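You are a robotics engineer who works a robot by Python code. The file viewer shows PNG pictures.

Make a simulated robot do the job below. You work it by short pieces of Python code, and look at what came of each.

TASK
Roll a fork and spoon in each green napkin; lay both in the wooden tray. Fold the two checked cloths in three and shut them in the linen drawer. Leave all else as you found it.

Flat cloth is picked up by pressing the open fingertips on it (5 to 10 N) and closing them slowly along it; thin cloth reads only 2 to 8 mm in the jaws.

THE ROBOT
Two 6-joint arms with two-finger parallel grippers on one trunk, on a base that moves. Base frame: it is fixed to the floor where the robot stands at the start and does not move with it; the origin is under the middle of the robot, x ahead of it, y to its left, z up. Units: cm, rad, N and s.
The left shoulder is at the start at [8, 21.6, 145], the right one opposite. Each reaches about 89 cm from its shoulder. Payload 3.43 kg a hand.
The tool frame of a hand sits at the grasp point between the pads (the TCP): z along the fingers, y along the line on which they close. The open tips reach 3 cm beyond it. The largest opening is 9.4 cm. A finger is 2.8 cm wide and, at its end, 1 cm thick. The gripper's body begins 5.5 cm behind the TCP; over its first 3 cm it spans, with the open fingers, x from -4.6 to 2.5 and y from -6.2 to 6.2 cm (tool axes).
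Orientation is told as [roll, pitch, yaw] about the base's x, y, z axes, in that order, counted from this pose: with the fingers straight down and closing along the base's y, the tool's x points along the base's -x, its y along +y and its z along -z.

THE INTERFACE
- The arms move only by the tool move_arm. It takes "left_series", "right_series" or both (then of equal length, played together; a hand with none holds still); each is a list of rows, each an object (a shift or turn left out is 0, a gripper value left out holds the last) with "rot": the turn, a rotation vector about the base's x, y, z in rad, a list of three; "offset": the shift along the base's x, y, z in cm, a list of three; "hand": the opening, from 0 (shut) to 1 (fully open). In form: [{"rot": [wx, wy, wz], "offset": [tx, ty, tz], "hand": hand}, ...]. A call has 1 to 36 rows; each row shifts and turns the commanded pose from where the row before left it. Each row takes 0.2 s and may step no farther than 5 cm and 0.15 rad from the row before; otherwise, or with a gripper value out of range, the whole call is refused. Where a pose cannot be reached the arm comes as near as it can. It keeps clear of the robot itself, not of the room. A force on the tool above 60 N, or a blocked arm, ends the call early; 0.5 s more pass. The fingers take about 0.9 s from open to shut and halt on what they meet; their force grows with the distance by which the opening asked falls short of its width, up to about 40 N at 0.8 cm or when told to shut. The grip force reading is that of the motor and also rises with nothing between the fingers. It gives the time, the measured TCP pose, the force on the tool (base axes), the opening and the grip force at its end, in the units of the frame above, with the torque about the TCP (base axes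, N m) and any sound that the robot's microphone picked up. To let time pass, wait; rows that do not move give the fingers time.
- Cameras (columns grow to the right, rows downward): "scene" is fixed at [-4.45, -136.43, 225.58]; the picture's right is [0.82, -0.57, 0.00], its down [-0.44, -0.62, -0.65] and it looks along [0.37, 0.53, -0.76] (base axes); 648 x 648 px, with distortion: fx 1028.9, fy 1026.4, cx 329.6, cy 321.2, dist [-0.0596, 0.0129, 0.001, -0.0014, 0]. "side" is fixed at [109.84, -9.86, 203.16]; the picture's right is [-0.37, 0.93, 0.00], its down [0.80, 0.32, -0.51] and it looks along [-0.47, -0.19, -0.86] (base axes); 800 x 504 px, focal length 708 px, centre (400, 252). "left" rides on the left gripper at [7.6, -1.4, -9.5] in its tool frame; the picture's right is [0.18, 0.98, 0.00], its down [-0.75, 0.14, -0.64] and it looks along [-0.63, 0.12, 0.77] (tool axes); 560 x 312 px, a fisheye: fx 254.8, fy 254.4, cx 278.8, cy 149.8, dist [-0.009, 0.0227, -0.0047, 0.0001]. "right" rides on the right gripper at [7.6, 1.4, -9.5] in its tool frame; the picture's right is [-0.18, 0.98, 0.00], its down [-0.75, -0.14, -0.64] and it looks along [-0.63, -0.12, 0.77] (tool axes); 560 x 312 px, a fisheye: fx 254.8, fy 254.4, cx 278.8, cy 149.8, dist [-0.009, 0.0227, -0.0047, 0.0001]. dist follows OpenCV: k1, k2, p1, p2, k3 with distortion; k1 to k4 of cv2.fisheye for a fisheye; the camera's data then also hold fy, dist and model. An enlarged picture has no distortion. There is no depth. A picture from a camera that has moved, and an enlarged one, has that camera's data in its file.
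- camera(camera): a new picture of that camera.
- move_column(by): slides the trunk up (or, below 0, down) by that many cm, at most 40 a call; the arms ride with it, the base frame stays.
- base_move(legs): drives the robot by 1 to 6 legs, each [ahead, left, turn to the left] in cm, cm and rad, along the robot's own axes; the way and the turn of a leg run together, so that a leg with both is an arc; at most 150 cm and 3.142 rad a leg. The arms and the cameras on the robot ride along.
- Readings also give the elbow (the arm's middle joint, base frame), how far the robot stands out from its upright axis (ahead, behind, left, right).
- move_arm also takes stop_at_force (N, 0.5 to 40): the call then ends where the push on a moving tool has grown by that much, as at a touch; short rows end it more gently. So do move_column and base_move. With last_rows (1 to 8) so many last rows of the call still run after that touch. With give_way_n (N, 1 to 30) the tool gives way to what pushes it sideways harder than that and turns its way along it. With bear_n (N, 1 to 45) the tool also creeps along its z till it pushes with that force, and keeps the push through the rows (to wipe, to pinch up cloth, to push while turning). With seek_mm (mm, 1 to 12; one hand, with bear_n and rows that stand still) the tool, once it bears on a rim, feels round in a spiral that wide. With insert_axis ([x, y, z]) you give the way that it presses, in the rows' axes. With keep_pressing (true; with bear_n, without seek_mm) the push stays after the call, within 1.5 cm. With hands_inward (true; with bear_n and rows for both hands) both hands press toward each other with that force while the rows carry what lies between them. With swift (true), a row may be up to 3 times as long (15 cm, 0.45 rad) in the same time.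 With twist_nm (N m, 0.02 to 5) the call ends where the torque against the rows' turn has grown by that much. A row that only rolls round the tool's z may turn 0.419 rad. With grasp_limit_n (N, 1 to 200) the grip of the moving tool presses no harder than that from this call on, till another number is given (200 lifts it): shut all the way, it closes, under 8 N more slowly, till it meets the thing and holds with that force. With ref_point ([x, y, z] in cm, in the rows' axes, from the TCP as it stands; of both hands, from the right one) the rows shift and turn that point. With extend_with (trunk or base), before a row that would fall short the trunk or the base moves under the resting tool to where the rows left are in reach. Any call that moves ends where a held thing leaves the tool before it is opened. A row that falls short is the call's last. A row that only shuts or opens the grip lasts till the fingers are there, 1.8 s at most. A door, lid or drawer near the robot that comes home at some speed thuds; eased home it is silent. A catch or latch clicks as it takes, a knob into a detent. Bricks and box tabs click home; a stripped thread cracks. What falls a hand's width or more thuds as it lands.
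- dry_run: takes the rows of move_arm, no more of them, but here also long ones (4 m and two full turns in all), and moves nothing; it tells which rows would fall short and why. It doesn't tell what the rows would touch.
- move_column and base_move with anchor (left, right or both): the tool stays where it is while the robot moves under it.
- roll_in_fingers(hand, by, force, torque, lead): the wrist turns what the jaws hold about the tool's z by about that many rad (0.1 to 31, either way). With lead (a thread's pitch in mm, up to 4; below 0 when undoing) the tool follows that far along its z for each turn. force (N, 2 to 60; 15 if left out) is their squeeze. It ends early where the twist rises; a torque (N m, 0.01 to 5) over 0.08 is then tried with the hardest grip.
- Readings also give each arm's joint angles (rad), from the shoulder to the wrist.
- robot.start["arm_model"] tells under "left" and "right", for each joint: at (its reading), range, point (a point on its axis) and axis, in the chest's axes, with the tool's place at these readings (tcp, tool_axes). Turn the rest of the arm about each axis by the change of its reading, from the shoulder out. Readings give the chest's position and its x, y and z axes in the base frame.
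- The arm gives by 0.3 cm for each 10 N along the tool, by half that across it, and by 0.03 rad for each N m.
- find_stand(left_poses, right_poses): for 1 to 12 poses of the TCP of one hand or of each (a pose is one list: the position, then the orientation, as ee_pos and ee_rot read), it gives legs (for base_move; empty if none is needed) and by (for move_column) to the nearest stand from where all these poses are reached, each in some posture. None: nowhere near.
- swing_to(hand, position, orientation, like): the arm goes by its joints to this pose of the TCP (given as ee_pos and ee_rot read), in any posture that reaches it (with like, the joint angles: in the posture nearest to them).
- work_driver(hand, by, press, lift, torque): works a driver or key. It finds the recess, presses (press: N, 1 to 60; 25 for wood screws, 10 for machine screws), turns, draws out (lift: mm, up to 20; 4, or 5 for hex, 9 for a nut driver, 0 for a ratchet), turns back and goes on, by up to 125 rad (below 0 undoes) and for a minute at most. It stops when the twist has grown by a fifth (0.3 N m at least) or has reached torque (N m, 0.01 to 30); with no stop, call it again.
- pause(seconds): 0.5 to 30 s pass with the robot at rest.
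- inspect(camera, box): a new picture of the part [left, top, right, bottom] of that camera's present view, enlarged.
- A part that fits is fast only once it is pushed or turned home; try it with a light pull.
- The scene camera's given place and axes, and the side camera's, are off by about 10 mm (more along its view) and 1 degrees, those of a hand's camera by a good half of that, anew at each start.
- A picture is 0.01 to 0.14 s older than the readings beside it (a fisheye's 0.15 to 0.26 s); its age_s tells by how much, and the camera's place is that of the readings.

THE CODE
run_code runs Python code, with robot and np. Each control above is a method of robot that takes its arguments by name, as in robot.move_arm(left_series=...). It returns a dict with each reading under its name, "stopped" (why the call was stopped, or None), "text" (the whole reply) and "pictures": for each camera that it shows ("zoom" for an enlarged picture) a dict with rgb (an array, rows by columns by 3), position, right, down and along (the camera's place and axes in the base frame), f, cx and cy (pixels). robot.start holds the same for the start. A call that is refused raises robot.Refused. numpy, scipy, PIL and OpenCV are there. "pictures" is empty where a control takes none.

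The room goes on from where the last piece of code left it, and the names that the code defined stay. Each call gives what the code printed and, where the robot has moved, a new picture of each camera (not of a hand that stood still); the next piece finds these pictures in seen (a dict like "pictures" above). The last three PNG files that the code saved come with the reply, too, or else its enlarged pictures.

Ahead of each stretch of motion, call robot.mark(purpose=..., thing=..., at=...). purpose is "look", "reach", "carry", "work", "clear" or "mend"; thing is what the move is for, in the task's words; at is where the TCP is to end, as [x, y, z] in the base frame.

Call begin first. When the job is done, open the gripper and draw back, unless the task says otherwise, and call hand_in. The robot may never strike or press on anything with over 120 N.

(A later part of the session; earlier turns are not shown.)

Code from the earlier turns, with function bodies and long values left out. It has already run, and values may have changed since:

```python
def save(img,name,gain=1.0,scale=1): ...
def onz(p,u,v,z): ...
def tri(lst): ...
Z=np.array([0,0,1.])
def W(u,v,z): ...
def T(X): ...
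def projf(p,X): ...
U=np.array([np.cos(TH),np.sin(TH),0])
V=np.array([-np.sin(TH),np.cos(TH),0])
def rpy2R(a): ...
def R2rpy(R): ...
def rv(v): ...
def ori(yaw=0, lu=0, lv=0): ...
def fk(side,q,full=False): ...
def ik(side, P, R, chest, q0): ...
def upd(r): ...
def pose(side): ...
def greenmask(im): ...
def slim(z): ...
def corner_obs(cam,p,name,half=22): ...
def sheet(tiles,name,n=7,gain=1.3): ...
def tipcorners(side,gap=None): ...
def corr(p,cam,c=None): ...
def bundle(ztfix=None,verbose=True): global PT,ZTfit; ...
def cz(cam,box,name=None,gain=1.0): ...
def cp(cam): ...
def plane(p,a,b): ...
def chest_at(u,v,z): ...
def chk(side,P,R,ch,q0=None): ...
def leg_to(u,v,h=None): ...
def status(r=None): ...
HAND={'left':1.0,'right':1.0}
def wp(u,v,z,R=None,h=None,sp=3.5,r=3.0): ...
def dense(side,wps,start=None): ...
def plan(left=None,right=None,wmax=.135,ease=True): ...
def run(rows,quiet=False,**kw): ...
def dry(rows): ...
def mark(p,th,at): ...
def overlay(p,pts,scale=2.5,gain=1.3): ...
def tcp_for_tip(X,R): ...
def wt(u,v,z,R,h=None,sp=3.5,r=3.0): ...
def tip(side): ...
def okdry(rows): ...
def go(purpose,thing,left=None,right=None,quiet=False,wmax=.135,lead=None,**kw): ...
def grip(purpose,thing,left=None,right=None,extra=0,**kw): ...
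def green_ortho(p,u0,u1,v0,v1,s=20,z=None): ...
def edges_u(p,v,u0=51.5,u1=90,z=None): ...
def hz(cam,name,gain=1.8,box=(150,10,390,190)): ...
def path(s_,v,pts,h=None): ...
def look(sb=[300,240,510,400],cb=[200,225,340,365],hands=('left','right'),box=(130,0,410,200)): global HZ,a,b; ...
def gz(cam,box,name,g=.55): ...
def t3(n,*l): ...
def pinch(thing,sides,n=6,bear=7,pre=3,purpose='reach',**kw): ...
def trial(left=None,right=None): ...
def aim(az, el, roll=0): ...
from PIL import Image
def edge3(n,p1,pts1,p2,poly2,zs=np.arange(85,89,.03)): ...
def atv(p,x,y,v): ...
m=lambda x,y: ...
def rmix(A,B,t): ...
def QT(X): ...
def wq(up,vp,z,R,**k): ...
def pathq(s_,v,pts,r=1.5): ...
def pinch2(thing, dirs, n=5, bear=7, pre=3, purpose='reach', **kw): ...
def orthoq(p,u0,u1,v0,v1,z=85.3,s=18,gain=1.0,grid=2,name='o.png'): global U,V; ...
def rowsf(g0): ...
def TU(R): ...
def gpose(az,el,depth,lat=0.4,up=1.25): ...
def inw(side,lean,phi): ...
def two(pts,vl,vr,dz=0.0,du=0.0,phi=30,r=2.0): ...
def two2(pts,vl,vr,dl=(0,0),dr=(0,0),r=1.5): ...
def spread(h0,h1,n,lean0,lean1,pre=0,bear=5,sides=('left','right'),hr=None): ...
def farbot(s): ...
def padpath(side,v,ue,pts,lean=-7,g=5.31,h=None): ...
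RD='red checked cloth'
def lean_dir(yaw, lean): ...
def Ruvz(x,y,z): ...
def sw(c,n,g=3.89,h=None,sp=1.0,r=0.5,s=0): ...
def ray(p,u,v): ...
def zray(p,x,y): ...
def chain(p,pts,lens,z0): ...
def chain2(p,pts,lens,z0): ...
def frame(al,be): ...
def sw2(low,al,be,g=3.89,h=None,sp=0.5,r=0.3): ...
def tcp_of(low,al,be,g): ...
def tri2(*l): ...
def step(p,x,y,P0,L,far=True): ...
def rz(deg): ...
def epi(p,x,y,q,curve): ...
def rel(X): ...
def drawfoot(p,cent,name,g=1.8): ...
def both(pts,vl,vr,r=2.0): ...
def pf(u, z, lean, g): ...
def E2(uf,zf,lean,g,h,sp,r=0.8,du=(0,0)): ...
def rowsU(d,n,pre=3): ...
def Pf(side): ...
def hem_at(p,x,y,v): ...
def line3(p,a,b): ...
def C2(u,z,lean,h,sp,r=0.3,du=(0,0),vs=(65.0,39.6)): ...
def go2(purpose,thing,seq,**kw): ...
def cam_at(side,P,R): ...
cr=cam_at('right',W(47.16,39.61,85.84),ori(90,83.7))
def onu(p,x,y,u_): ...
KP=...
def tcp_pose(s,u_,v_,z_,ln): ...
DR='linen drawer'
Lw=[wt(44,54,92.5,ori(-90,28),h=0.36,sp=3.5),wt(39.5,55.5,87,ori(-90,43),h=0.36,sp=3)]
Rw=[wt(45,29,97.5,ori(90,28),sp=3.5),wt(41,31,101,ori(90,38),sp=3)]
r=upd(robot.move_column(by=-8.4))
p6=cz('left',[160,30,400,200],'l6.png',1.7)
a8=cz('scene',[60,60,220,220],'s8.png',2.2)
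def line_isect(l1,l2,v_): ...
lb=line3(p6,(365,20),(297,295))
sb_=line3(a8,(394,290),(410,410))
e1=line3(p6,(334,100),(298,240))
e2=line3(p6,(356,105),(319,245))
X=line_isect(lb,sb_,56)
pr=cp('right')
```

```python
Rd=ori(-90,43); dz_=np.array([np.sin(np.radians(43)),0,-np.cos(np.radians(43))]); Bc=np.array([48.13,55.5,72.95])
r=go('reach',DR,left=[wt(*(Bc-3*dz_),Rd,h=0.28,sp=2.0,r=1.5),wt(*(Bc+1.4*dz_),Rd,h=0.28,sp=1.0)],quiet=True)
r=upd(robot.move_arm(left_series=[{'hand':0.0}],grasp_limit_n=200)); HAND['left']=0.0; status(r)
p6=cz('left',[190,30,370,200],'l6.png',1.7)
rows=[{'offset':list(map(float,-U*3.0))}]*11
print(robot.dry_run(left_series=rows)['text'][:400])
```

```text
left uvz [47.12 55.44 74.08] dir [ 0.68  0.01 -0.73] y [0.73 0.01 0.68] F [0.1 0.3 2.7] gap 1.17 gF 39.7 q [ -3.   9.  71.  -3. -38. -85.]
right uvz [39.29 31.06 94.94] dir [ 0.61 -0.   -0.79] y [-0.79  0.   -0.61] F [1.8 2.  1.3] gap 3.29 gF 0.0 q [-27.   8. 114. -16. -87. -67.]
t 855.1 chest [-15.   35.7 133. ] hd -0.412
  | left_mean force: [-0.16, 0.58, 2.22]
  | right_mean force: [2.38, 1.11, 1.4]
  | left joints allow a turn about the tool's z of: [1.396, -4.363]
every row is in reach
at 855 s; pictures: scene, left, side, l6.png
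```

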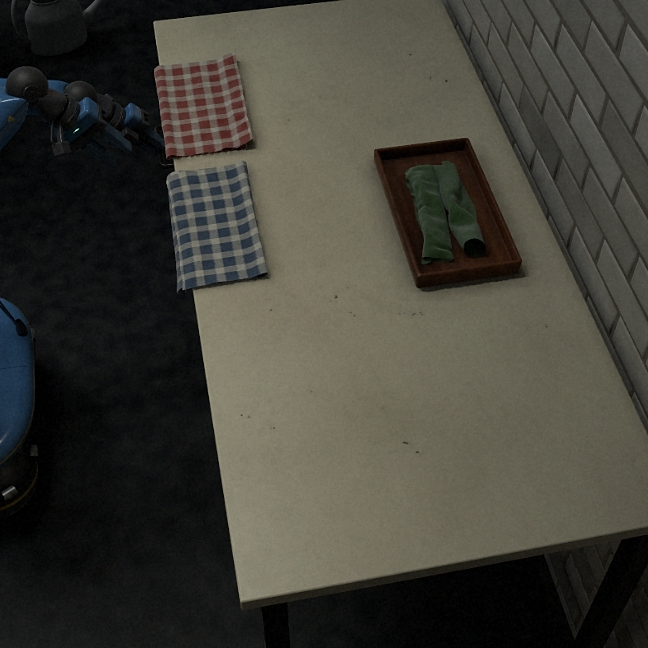

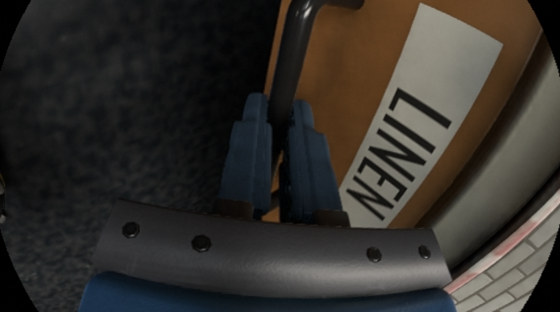

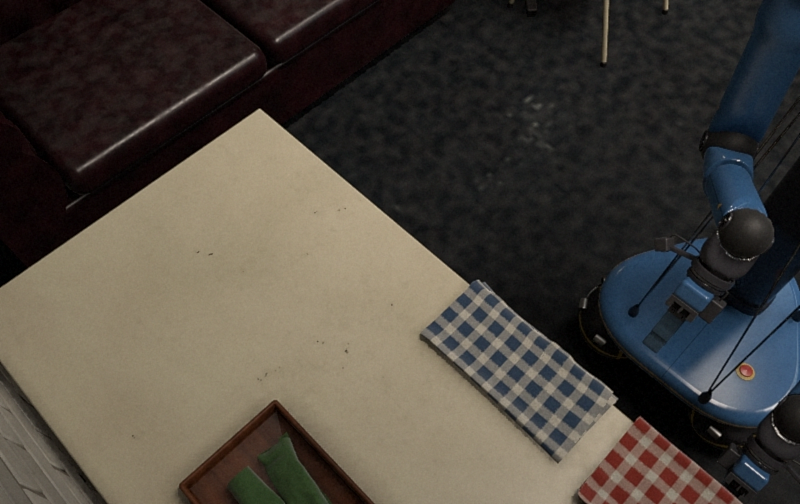

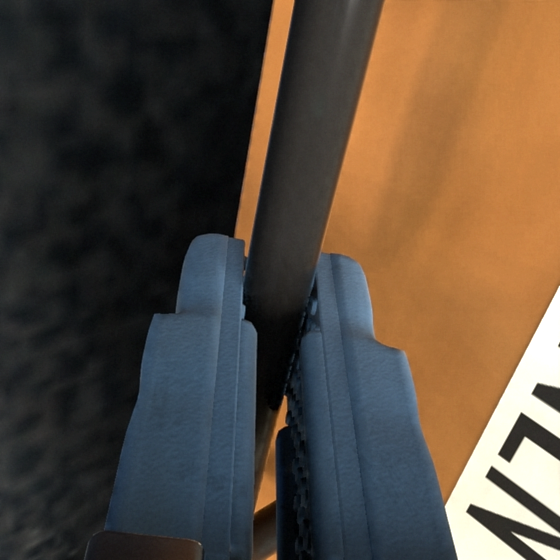

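```python
st=[0.4,0.8,1.2]+[1.6]*10+[1.0,0.6]
mark('work',DR,W(27.1,55.5,74.1))
r=upd(robot.move_arm(left_series=[{'offset':list(map(float,-U*d))} for d in st],give_way_n=12)); status(r); print(r['stopped'])
a8=cz('scene',[20,20,260,260],'s8.png',2.0)
```

```text
left uvz [27.95 55.41 74.09] dir [ 0.69  0.01 -0.72] y [0.72 0.01 0.69] F [16.9  0.8  1.8] gap 1.17 gF 40.2 q [ -6. -22. 102.  -7. -37. -80.]
right uvz [39.46 31.07 94.82] dir [ 0.61 -0.   -0.79] y [-0.79 -0.   -0.61] F [1.4 1.9 1. ] gap 3.29 gF 0.0 q [-27.   8. 114. -16. -87. -67.]
t 858.5 chest [-14.7  35.7 133. ] hd -0.412
  | left joints allow a turn about the tool's z of: [1.571, -4.363]
None
at 859 s; pictures: scene, left, side, s8.png
```

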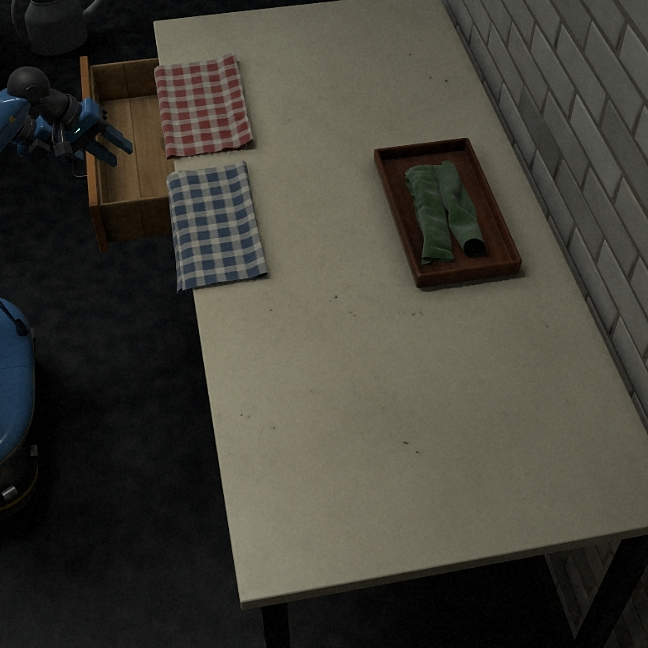

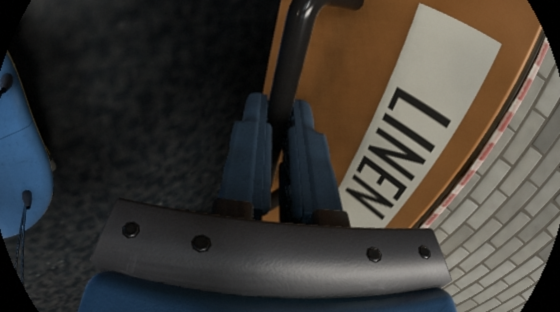

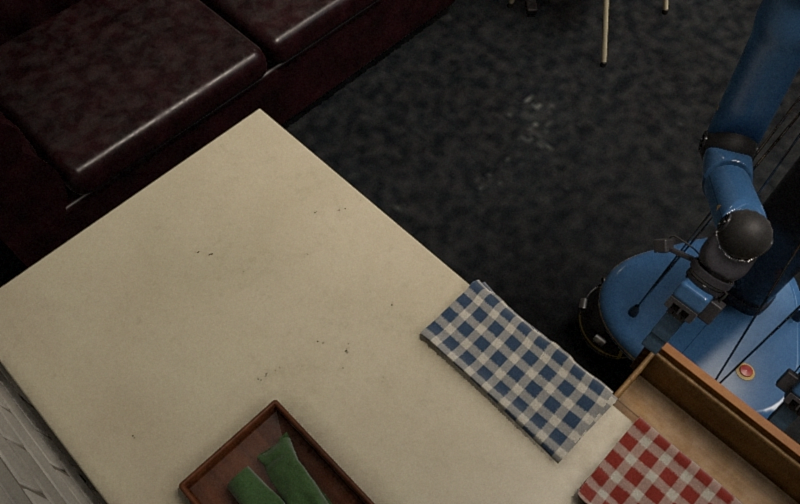

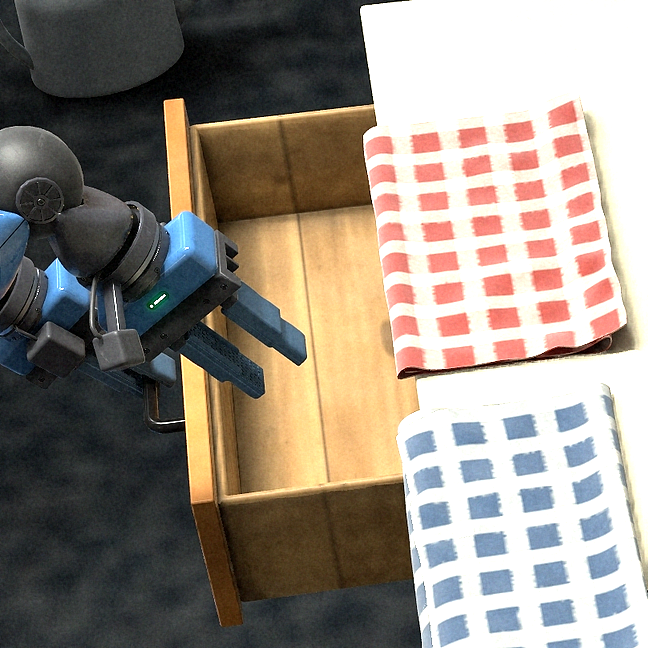

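```python
pr=cp('right'); save(np.array(Image.fromarray(pr['rgb']).resize((1120,624),Image.BICUBIC)),'pr.png',1.7)
b7=cz('side',[590,320,800,504],'c7.png',1.5)
```

```text
at 859 s; pictures: pr.png, c7.png
```

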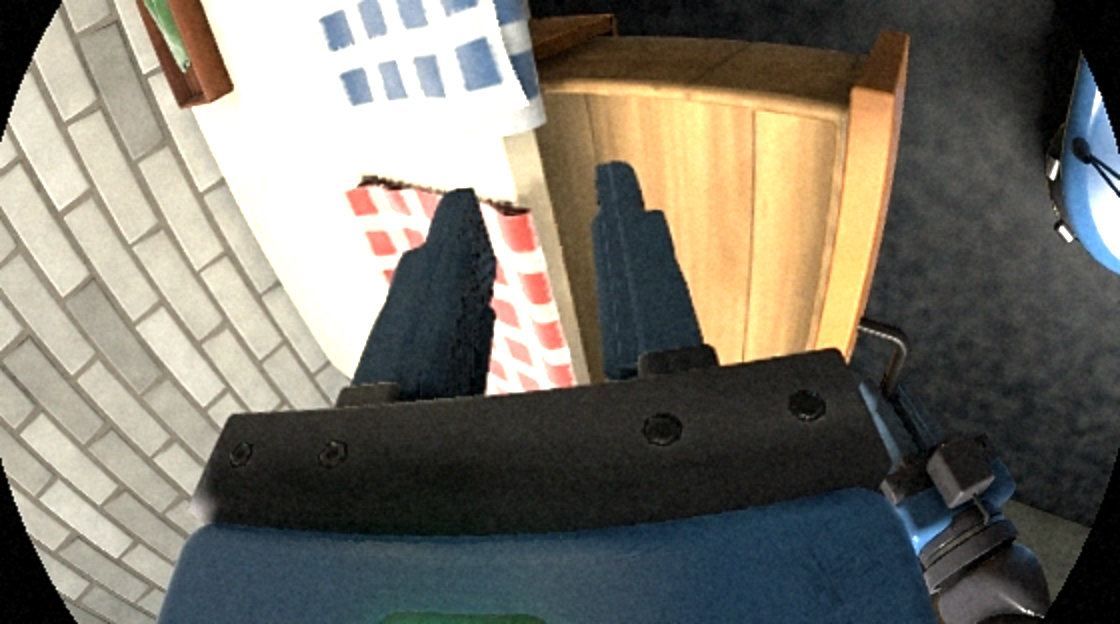

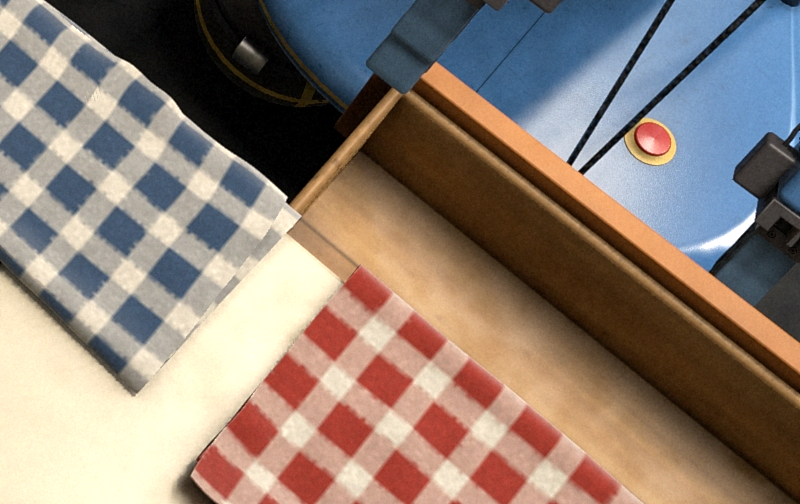

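```python
rows=[{'offset':list(map(float,-U*1.0))}]*13
print(robot.dry_run(left_series=rows)['text'][:300])
mark('work',DR,W(15,55.5,74.1))
r=upd(robot.move_arm(left_series=rows,give_way_n=12,stop_at_force=14)); status(r); print(r['stopped'])
a8=cz('scene',[0,20,260,280],'s8.png',1.7)
pr=cp('right'); save(np.array(Image.fromarray(pr['rgb']).resize((1120,624),Image.BICUBIC)),'pr.png',1.4)
```

```text
every row is in reach
left uvz [14.95 55.38 74.11] dir [ 0.69  0.01 -0.72] y [0.72 0.01 0.69] F [19.3  1.7  1.9] gap 1.17 gF 40.3 q [-15. -41. 111. -23. -29. -58.]
right uvz [39.45 31.12 94.82] dir [ 0.61 -0.   -0.79] y [-0.79 -0.   -0.61] F [1.2 1.6 1.6] gap 3.29 gF 0.0 q [-27.   8. 114. -16. -87. -67.]
t 864.0 chest [-14.8  35.8 133. ] hd -0.412
  | left joints allow a turn about the tool's z of: [1.92, -4.014]
None
at 864 s; pictures: scene, left, side, s8.png, pr.png
```

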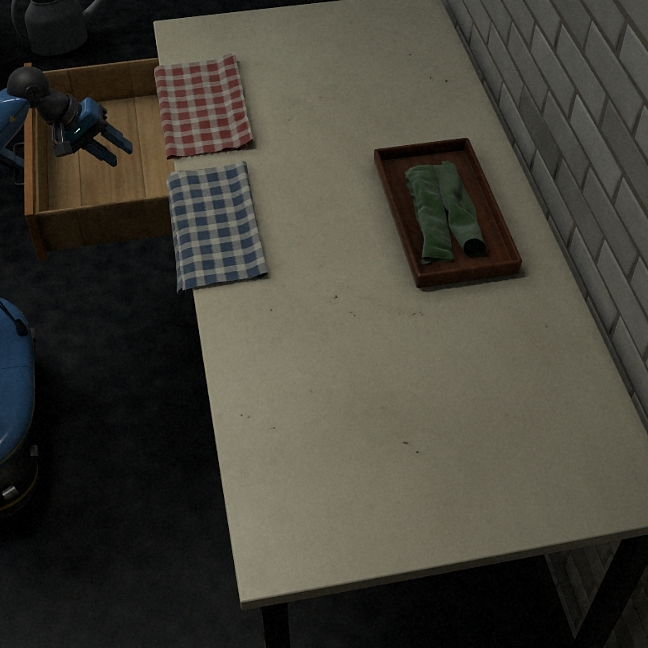

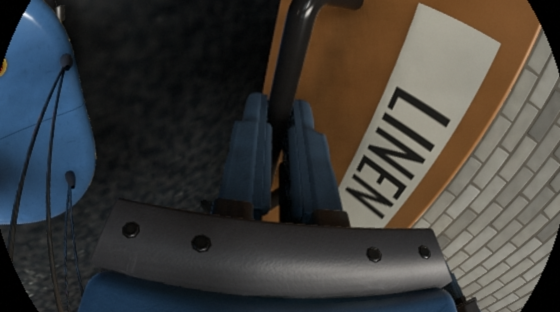

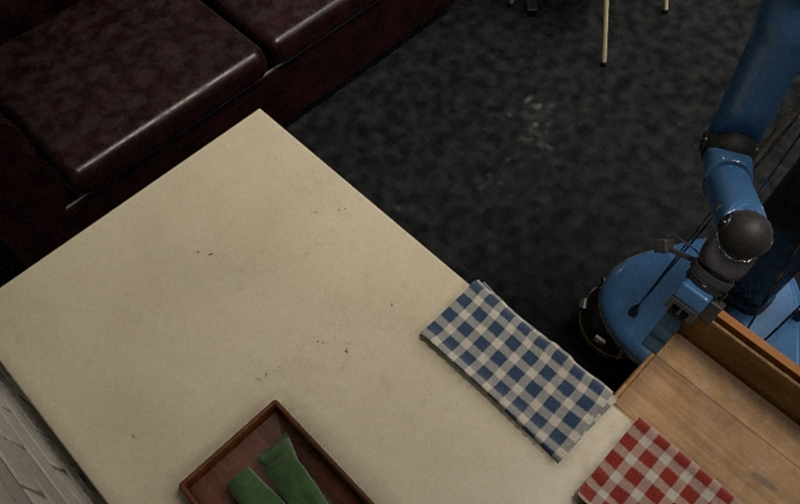

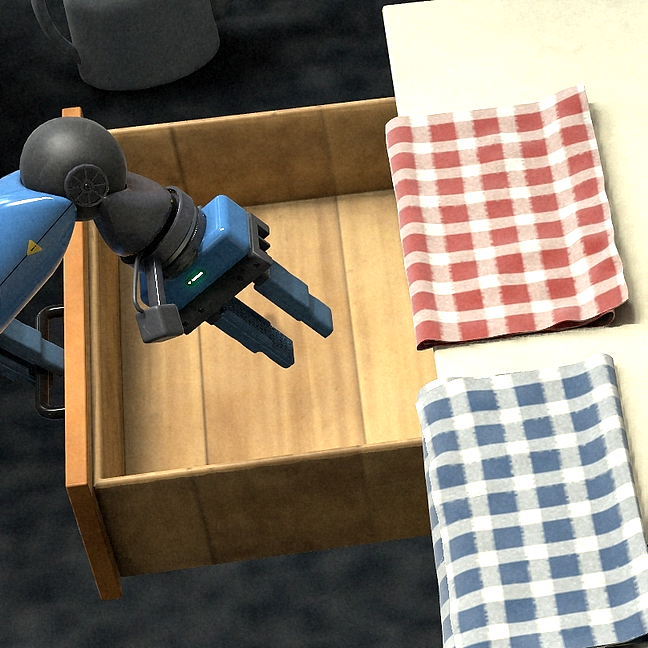

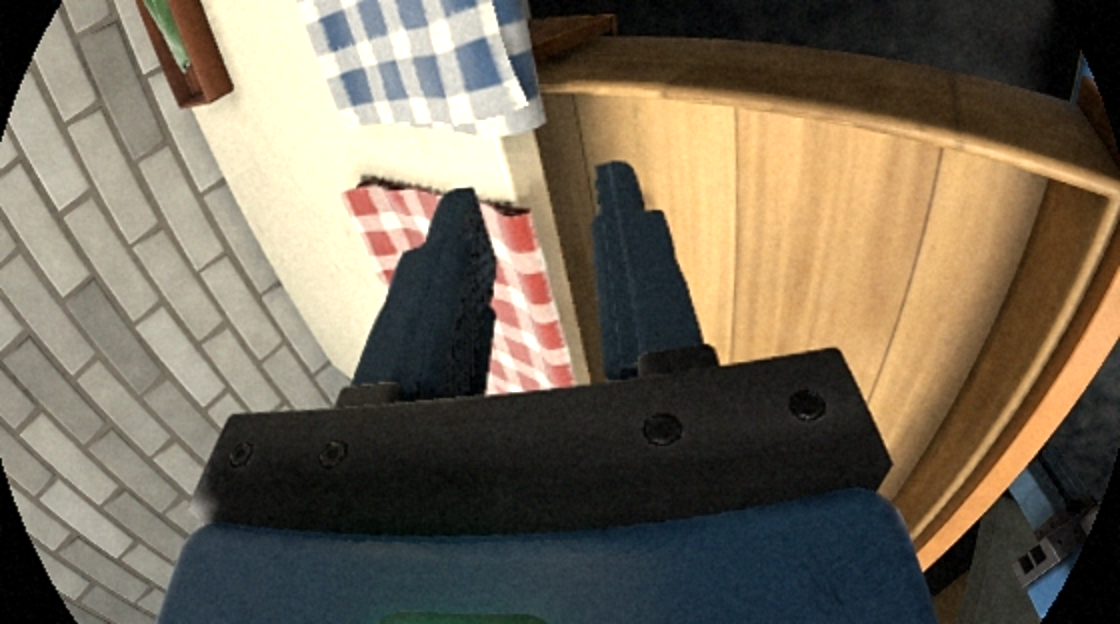

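```python
b7=cz('side',[590,290,800,504],'c7.png',1.5)
prs=lambda x,y:(pr,x/2,y/2)
t3('inner top corner R',(a8,101,477),prs(1108,199))
t3('floor corner R',prs(1045,182),(cp('side'),678,334))
print('floor LB',[T(onz(a8,390,190,z)).round(1) for z in (69,70,71)],'left wall top',[T(onz(a8,390,101,z)).round(1) for z in (79,80)])
print('right wall top',[T(onz(a8,420,440,z)).round(1) for z in (79,80)],'deepest floor seen',T(onz(pr,555/2,120/2,70)).round(1))
```

```text
inner top corner R [22.5 32.3 79.3] [0.25, 0.25]
floor corner R [25.5 33.2 75.7] [0.82, 0.82]
floor LB [array([48.9, 79.7, 69. ]), array([49. , 78.4, 70. ]), array([49. , 77.1, 71. ])] left wall top [array([50.3, 80.2, 79. ]), array([50.3, 78.8, 80. ])]
right wall top [array([48.7, 32.3, 79. ]), array([48.7, 31.2, 80. ])] deepest floor seen [60.1 38.4 70. ]
at 864 s; pictures: c7.png
```

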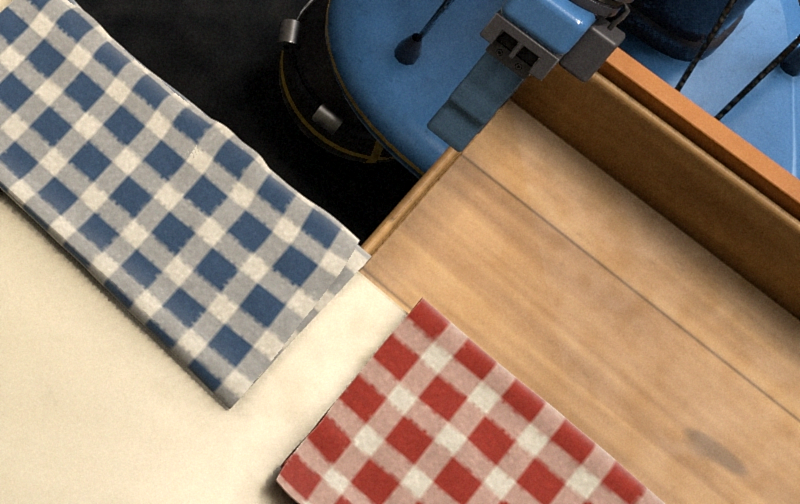

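```python
s1=line3(b7,(464,157),(795,438)); s2=line3(a8,(207,462),(200,330)); s3=line3(pr,(470,75),(438,197))
print('seam',line_isect(s1,s2,50),line_isect(s1,s3,45))
f1=line3(b7,(512,100),(798,325)); f2=line3(a8,(125,470),(119,330)); print('front edge',line_isect(f1,f2,50))
t1=line3(b7,(618,47),(798,180)); t2=line3(a8,(66,480),(62,115)); print('front top outer',line_isect(t1,t2,45))
```

```text
seam [29.46 50.   68.03] [29.93 45.   69.23]
front edge [22.38 50.   69.33]
front top outer [19.93 45.   81.76]
at 864 s; pictures: none, as the robot has not moved
```

```python
tp=tip('left'); print(tp)
Rd=pose('left')[1]
r=go('clear',DR,left=[wt(tp[0]+0.25,tp[1],tp[2],Rd,h=0.3,sp=0.1,r=0.05),wt(tp[0]-2.6,tp[1],tp[2]+3.0,ori(-90,40),h=0.3,sp=1.5,r=1.2),wt(14.5,56.5,82,ori(-90,30),sp=3,r=2)],quiet=True)
VS=(64.2,41.0)
def E3(uf,zf,lean,g,h,sp,r=0.8,vs=None):
    vs=vs or VS; u_,z_=pf(uf,zf,lean,g)
    return wt(u_,vs[0],z_,ori(-90,lean),h=h,sp=sp,r=r), wt(u_,vs[1],z_,ori(90,lean),h=h,sp=sp,r=r)
e1=E3(54.2,90.5,38,7.4,0.8,3.0,r=1.5); e2=E3(54.7,85.95,38,7.4,0.8,1.3)
Lw=[wt(20,58.5,89,ori(-90,30),h=0.45,sp=3.5,r=3),e1[0],e2[0]]
Rw=[wt(42.5,33,92,ori(90,38),h=0.45,sp=3.5,r=3),e1[1],e2[1]]
print(trial(Lw,Rw))
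r=go('reach',RD,left=Lw,right=Rw)
print(Pf('left'),Pf('right'))
p6=cz('left',[240,30,420,210],'l6.png',1.2); q1=cz('right',[150,30,330,210],'q1.png',1.4)
```

```text
[17.03066539 55.40185161 71.94793162]
(18, 'every row is in reach')
left uvz [49.99 64.19 86.06] dir [ 0.61  0.   -0.79] y [ 0.79 -0.    0.61] F [ 0.1 -0.3  0.8] gap 7.47 gF 0.2 q [   9.   16.   87.    6.  -65. -100.]
right uvz [49.9  41.   86.03] dir [ 0.62  0.   -0.79] y [-0.79 -0.   -0.62] F [1.8 0.9 2. ] gap 7.52 gF 0.1 q [-31.  27.  69. -21. -64. -55.]
t 872.4 chest [-15.   35.7 133. ] hd -0.412
  | left joints allow a turn about the tool's z of: [1.222, -4.712]
  | right joints allow a turn about the tool's z of: [3.84, -1.92]
[54.77189391 64.18711562 85.96470409] [54.72533249 41.00646983 86.0060185 ]
at 872 s; pictures: scene, right, left, side, l6.png, q1.png
```

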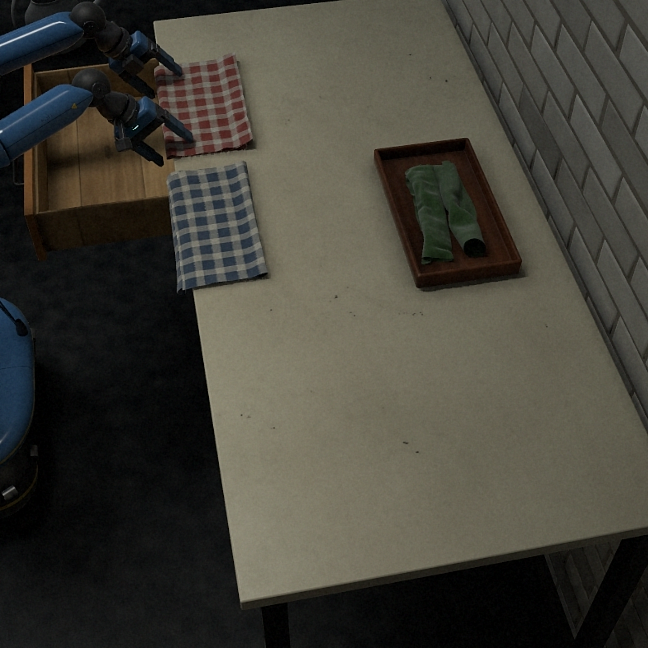

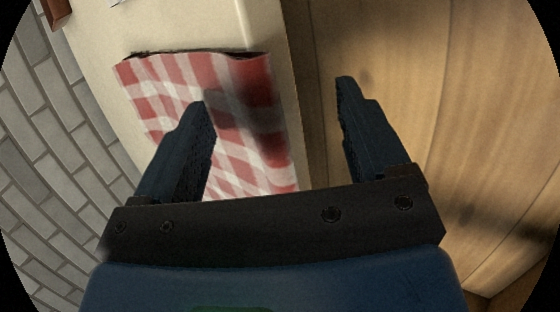

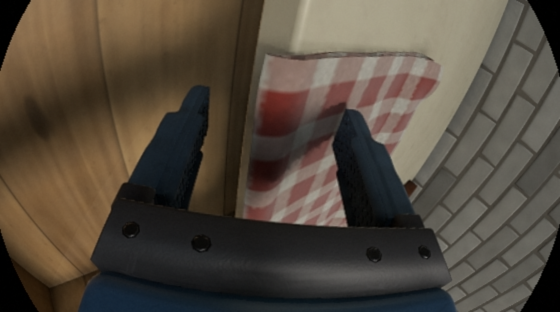

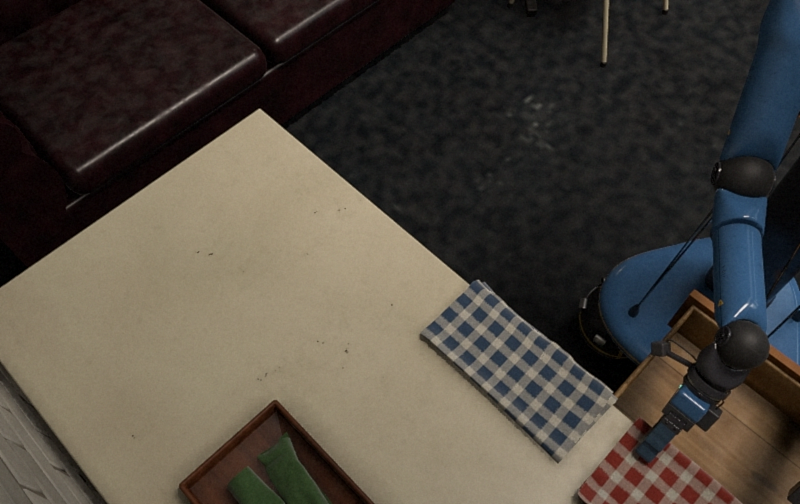

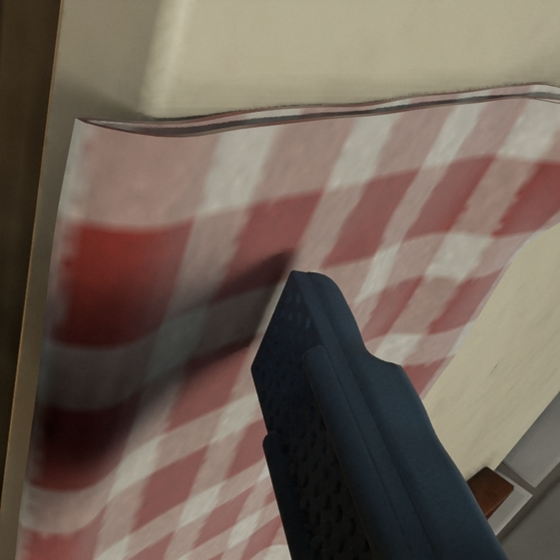

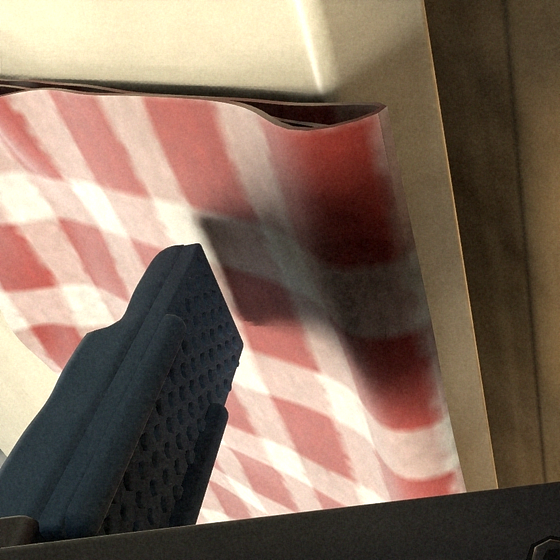

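```python
seq=[E3(54.7,85.3,38,7.4,0.8,0.33,r=0.02),E3(54.65,85.3,38,7.4,0.8,0.05,r=0.02),E3(52.25,85.3,38,7.4,0.8,0.5,r=0.05),E3(52.0,86.8,41,7.4,0.8,0.7,r=0.3)]
r=go2('work',RD,seq,grasp_limit_n=200)
print(Pf('left'),Pf('right'))
p6=cz('left',[200,30,380,210],'l6.png',1.2); q1=cz('right',[180,30,360,210],'q1.png',1.4)
a8=cz('scene',[120,45,260,185],'s8.png',1.7)
```

```text
left uvz [47.18 64.14 86.64] dir [ 0.66  0.   -0.75] y [0.75 0.   0.66] F [-0.8  0.2  0.4] gap 7.47 gF 0.0 q [  10.   10.   95.    7.  -64. -100.]
right uvz [47.27 40.93 86.65] dir [ 0.66  0.   -0.75] y [-0.75  0.01 -0.66] F [1.4 1.7 1.6] gap 7.52 gF 0.0 q [-33.  22.  77. -23. -65. -53.]
t 874.9 chest [-15.   35.7 133. ] hd -0.412
  | left joints allow a turn about the tool's z of: [1.222, -4.712]
  | right joints allow a turn about the tool's z of: [3.84, -2.094]
[51.94957129 64.14312511 86.84375851] [52.06282372 40.89904889 86.86830637]
at 875 s; pictures: scene, right, left, side, l6.png, q1.png, s8.png
```

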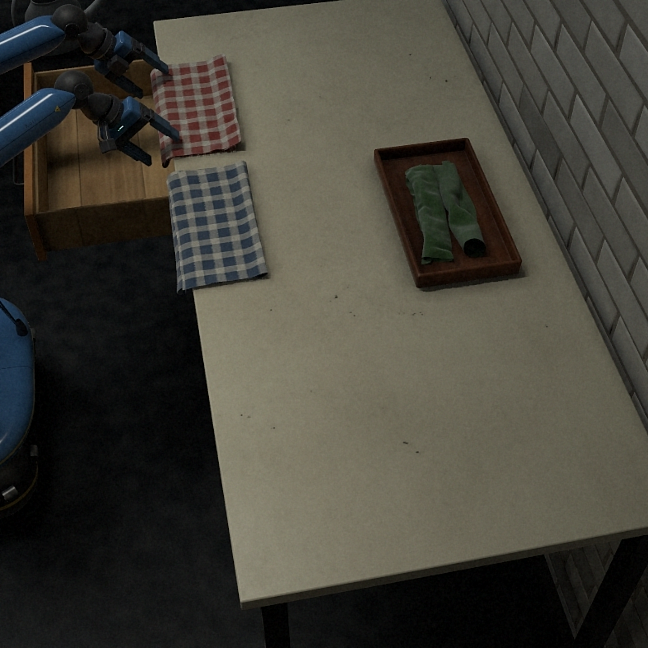

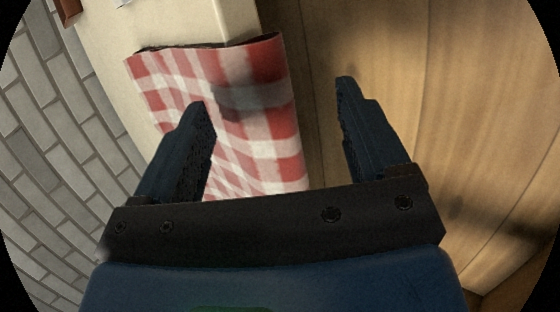

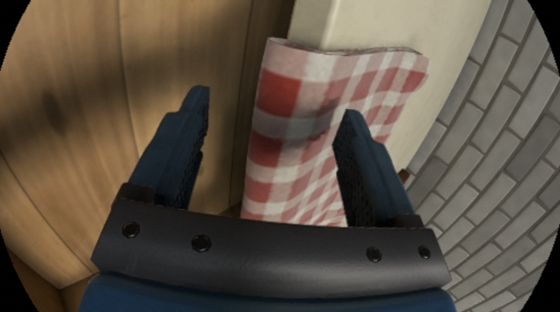

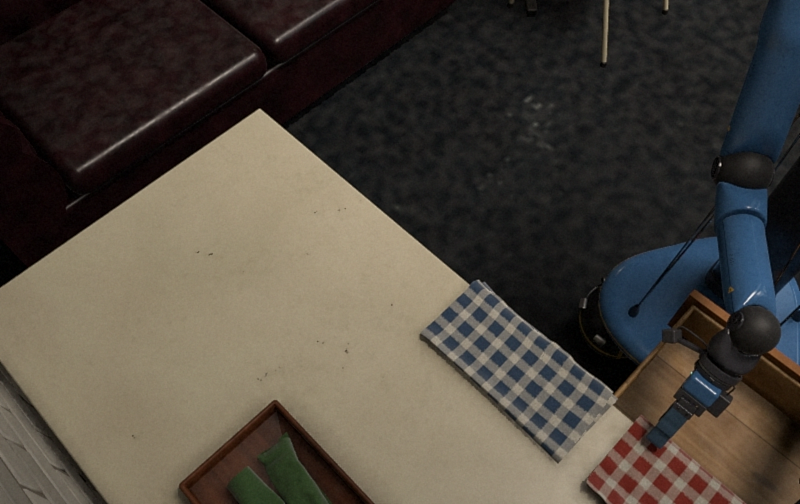

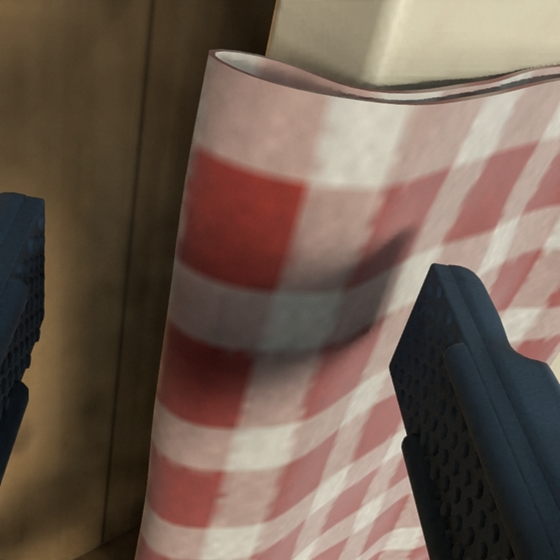

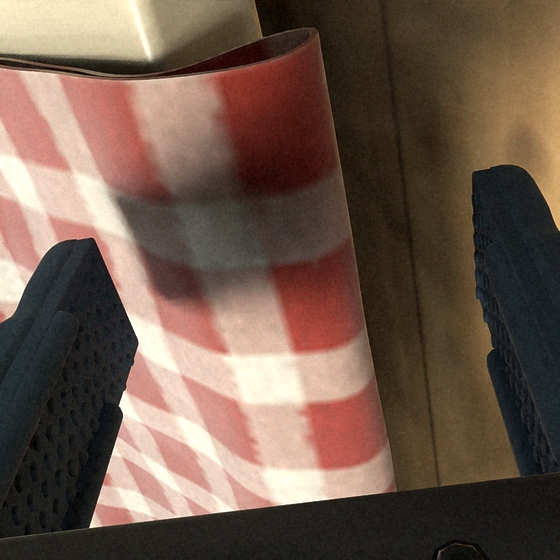

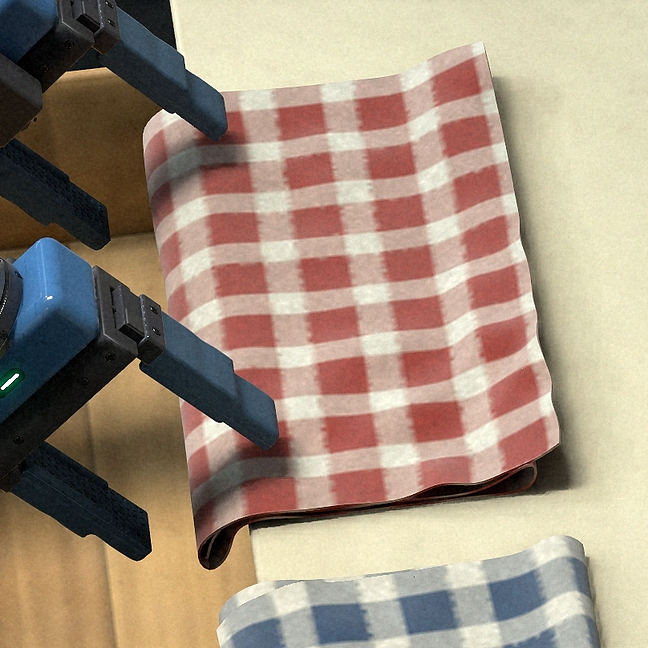

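```python
t3('fold R',(q1,316,29),(a8,205,568))
print('fold L',[np.round(atv(p6,211,50,v_),1) for v_ in (68.2,68.5)])
l1=line3(p6,(211,50),(135,558)); l2=line3(q1,(318,35),(396,490)); l3=line3(a8,(143,140),(198,555))
print(line_isect(l1,l3,64),line_isect(l2,l3,41))
```

```text
fold R [48.7 36.6 83. ] [0.05, 0.05]
fold L [array([49. , 68.2, 82.9]), array([48.3, 68.5, 83.7])]
[48.5  64.   83.48] [48.43 41.   83.26]
at 875 s; pictures: none, as the robot has not moved
```

```python
seq=[C2(49.3,83.9,60,0.66,0.6,r=0.5,vs=VS),C2(50.9,84.15,76,0.56,0.5,r=0.3,vs=VS),C2(50.85,85.3,76,0.56,0.5,vs=VS)]
print(trial([s[0] for s in seq],[s[1] for s in seq]))
r=go2('reach',RD,seq,quiet=True)
p6=cz('left',[200,30,380,210],'l6.png',1.2); q1=cz('right',[180,30,360,210],'q1.png',1.4)
status(r)
```

```text
(9, 'every row is in reach')
left uvz [47.96 64.22 85.97] dir [ 0.97 -0.   -0.24] y [0.24 0.   0.97] F [-1.9 -0.4  2.7] gap 5.29 gF 0.0 q [  11.    1.   85.   49.  -15. -140.]
right uvz [47.97 41.07 86.02] dir [ 0.97 -0.   -0.24] y [-0.24  0.   -0.97] F [ 2.9  2.7 -0.3] gap 5.29 gF 0.1 q [-37.  16.  66. -77. -38.  -5.]
t 877.2 chest [-15.   35.7 133. ] hd -0.412
  | left joints allow a turn about the tool's z of: [0.524, -5.411]
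  | right joints allow a turn about the tool's z of: [2.967, -2.793]
at 877 s; pictures: scene, right, left, side, l6.png, q1.png
```

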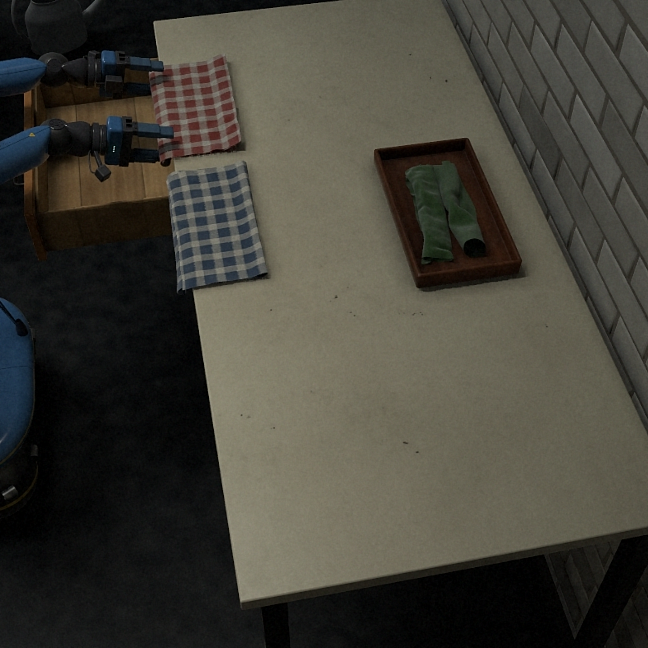

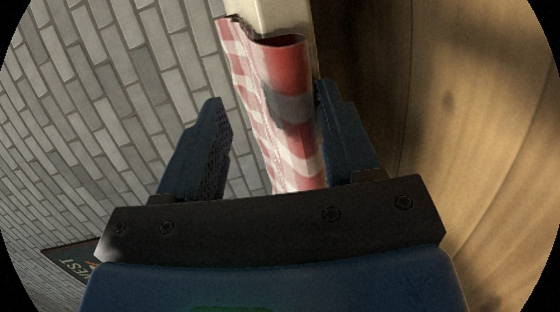

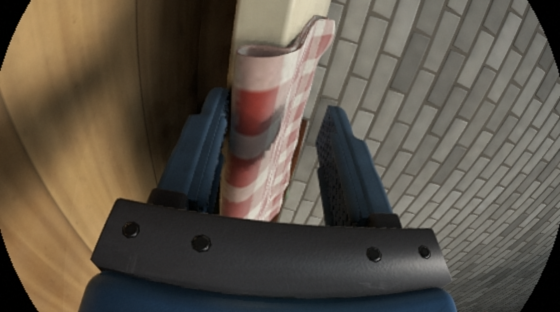

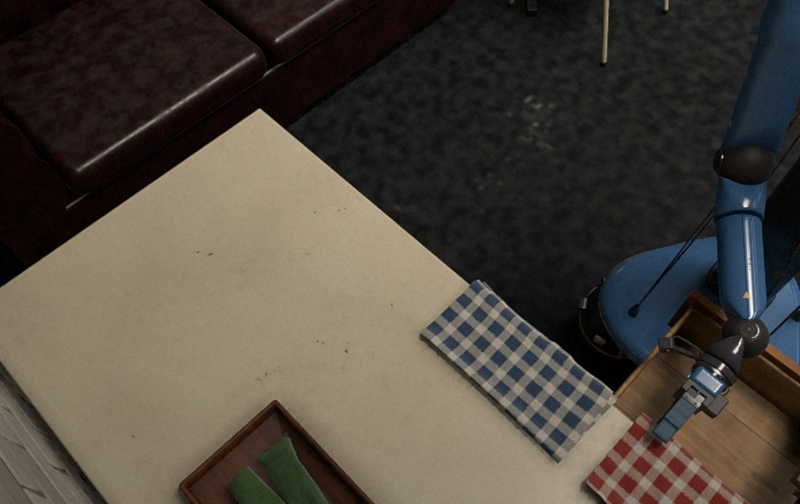

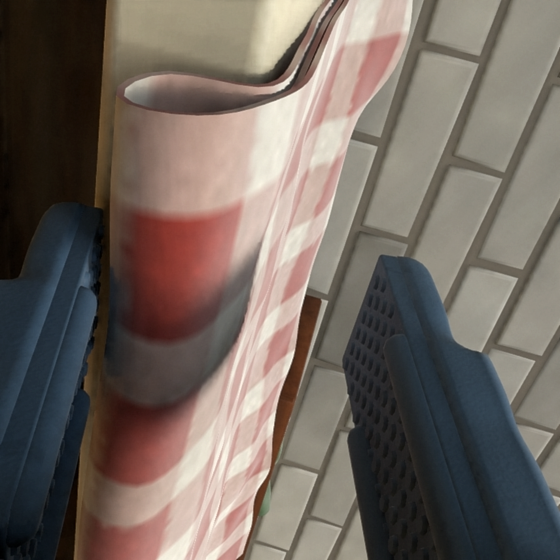

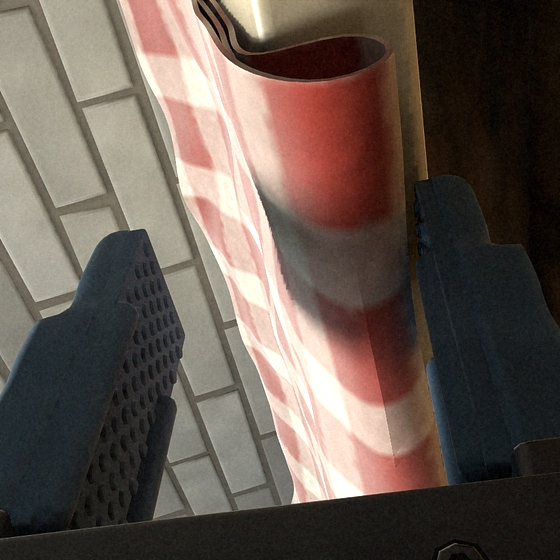

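```python
L_=[{'offset':list(map(float,-0.2*U/8+0.3*Z/8)),'hand':float(0.56*(1-(i+1)/8))} for i in range(8)]+[{'hand':0.0}]*2
mark('reach',RD,W(47.8,64.2,86.3))
r=upd(robot.move_arm(left_series=L_,right_series=L_,grasp_limit_n=20)); HAND['left']=0.0; HAND['right']=0.0; status(r)
p6=cz('left',[225,20,345,140],'l6.png',1.3); q1=cz('right',[200,15,320,135],'q1.png',1.6)
a8=cz('scene',[140,115,260,175],'s8.png',1.8)
```

```text
left uvz [47.75 64.3  86.38] dir [ 0.97 -0.   -0.24] y [ 0.24 -0.    0.97] F [-1.4 -0.7  2.9] gap 0.53 gF 19.6 q [  11.    1.   86.   46.  -16. -138.]
right uvz [47.81 41.06 86.35] dir [ 0.97 -0.   -0.25] y [-0.25  0.   -0.97] F [ 0.5  3.3 -0.5] gap 0.71 gF 20.5 q [-38.  15.  67. -76. -38.  -7.]
t 881.1 chest [-15.   35.7 133. ] hd -0.412
  | left_mean force: [-1.71, -0.18, 2.91]
  | right_mean force: [1.79, 2.77, -0.43]
  | left joints allow a turn about the tool's z of: [0.524, -5.411]
  | right joints allow a turn about the tool's z of: [3.142, -2.793]
at 881 s; pictures: scene, right, left, side, l6.png, q1.png, s8.png
```

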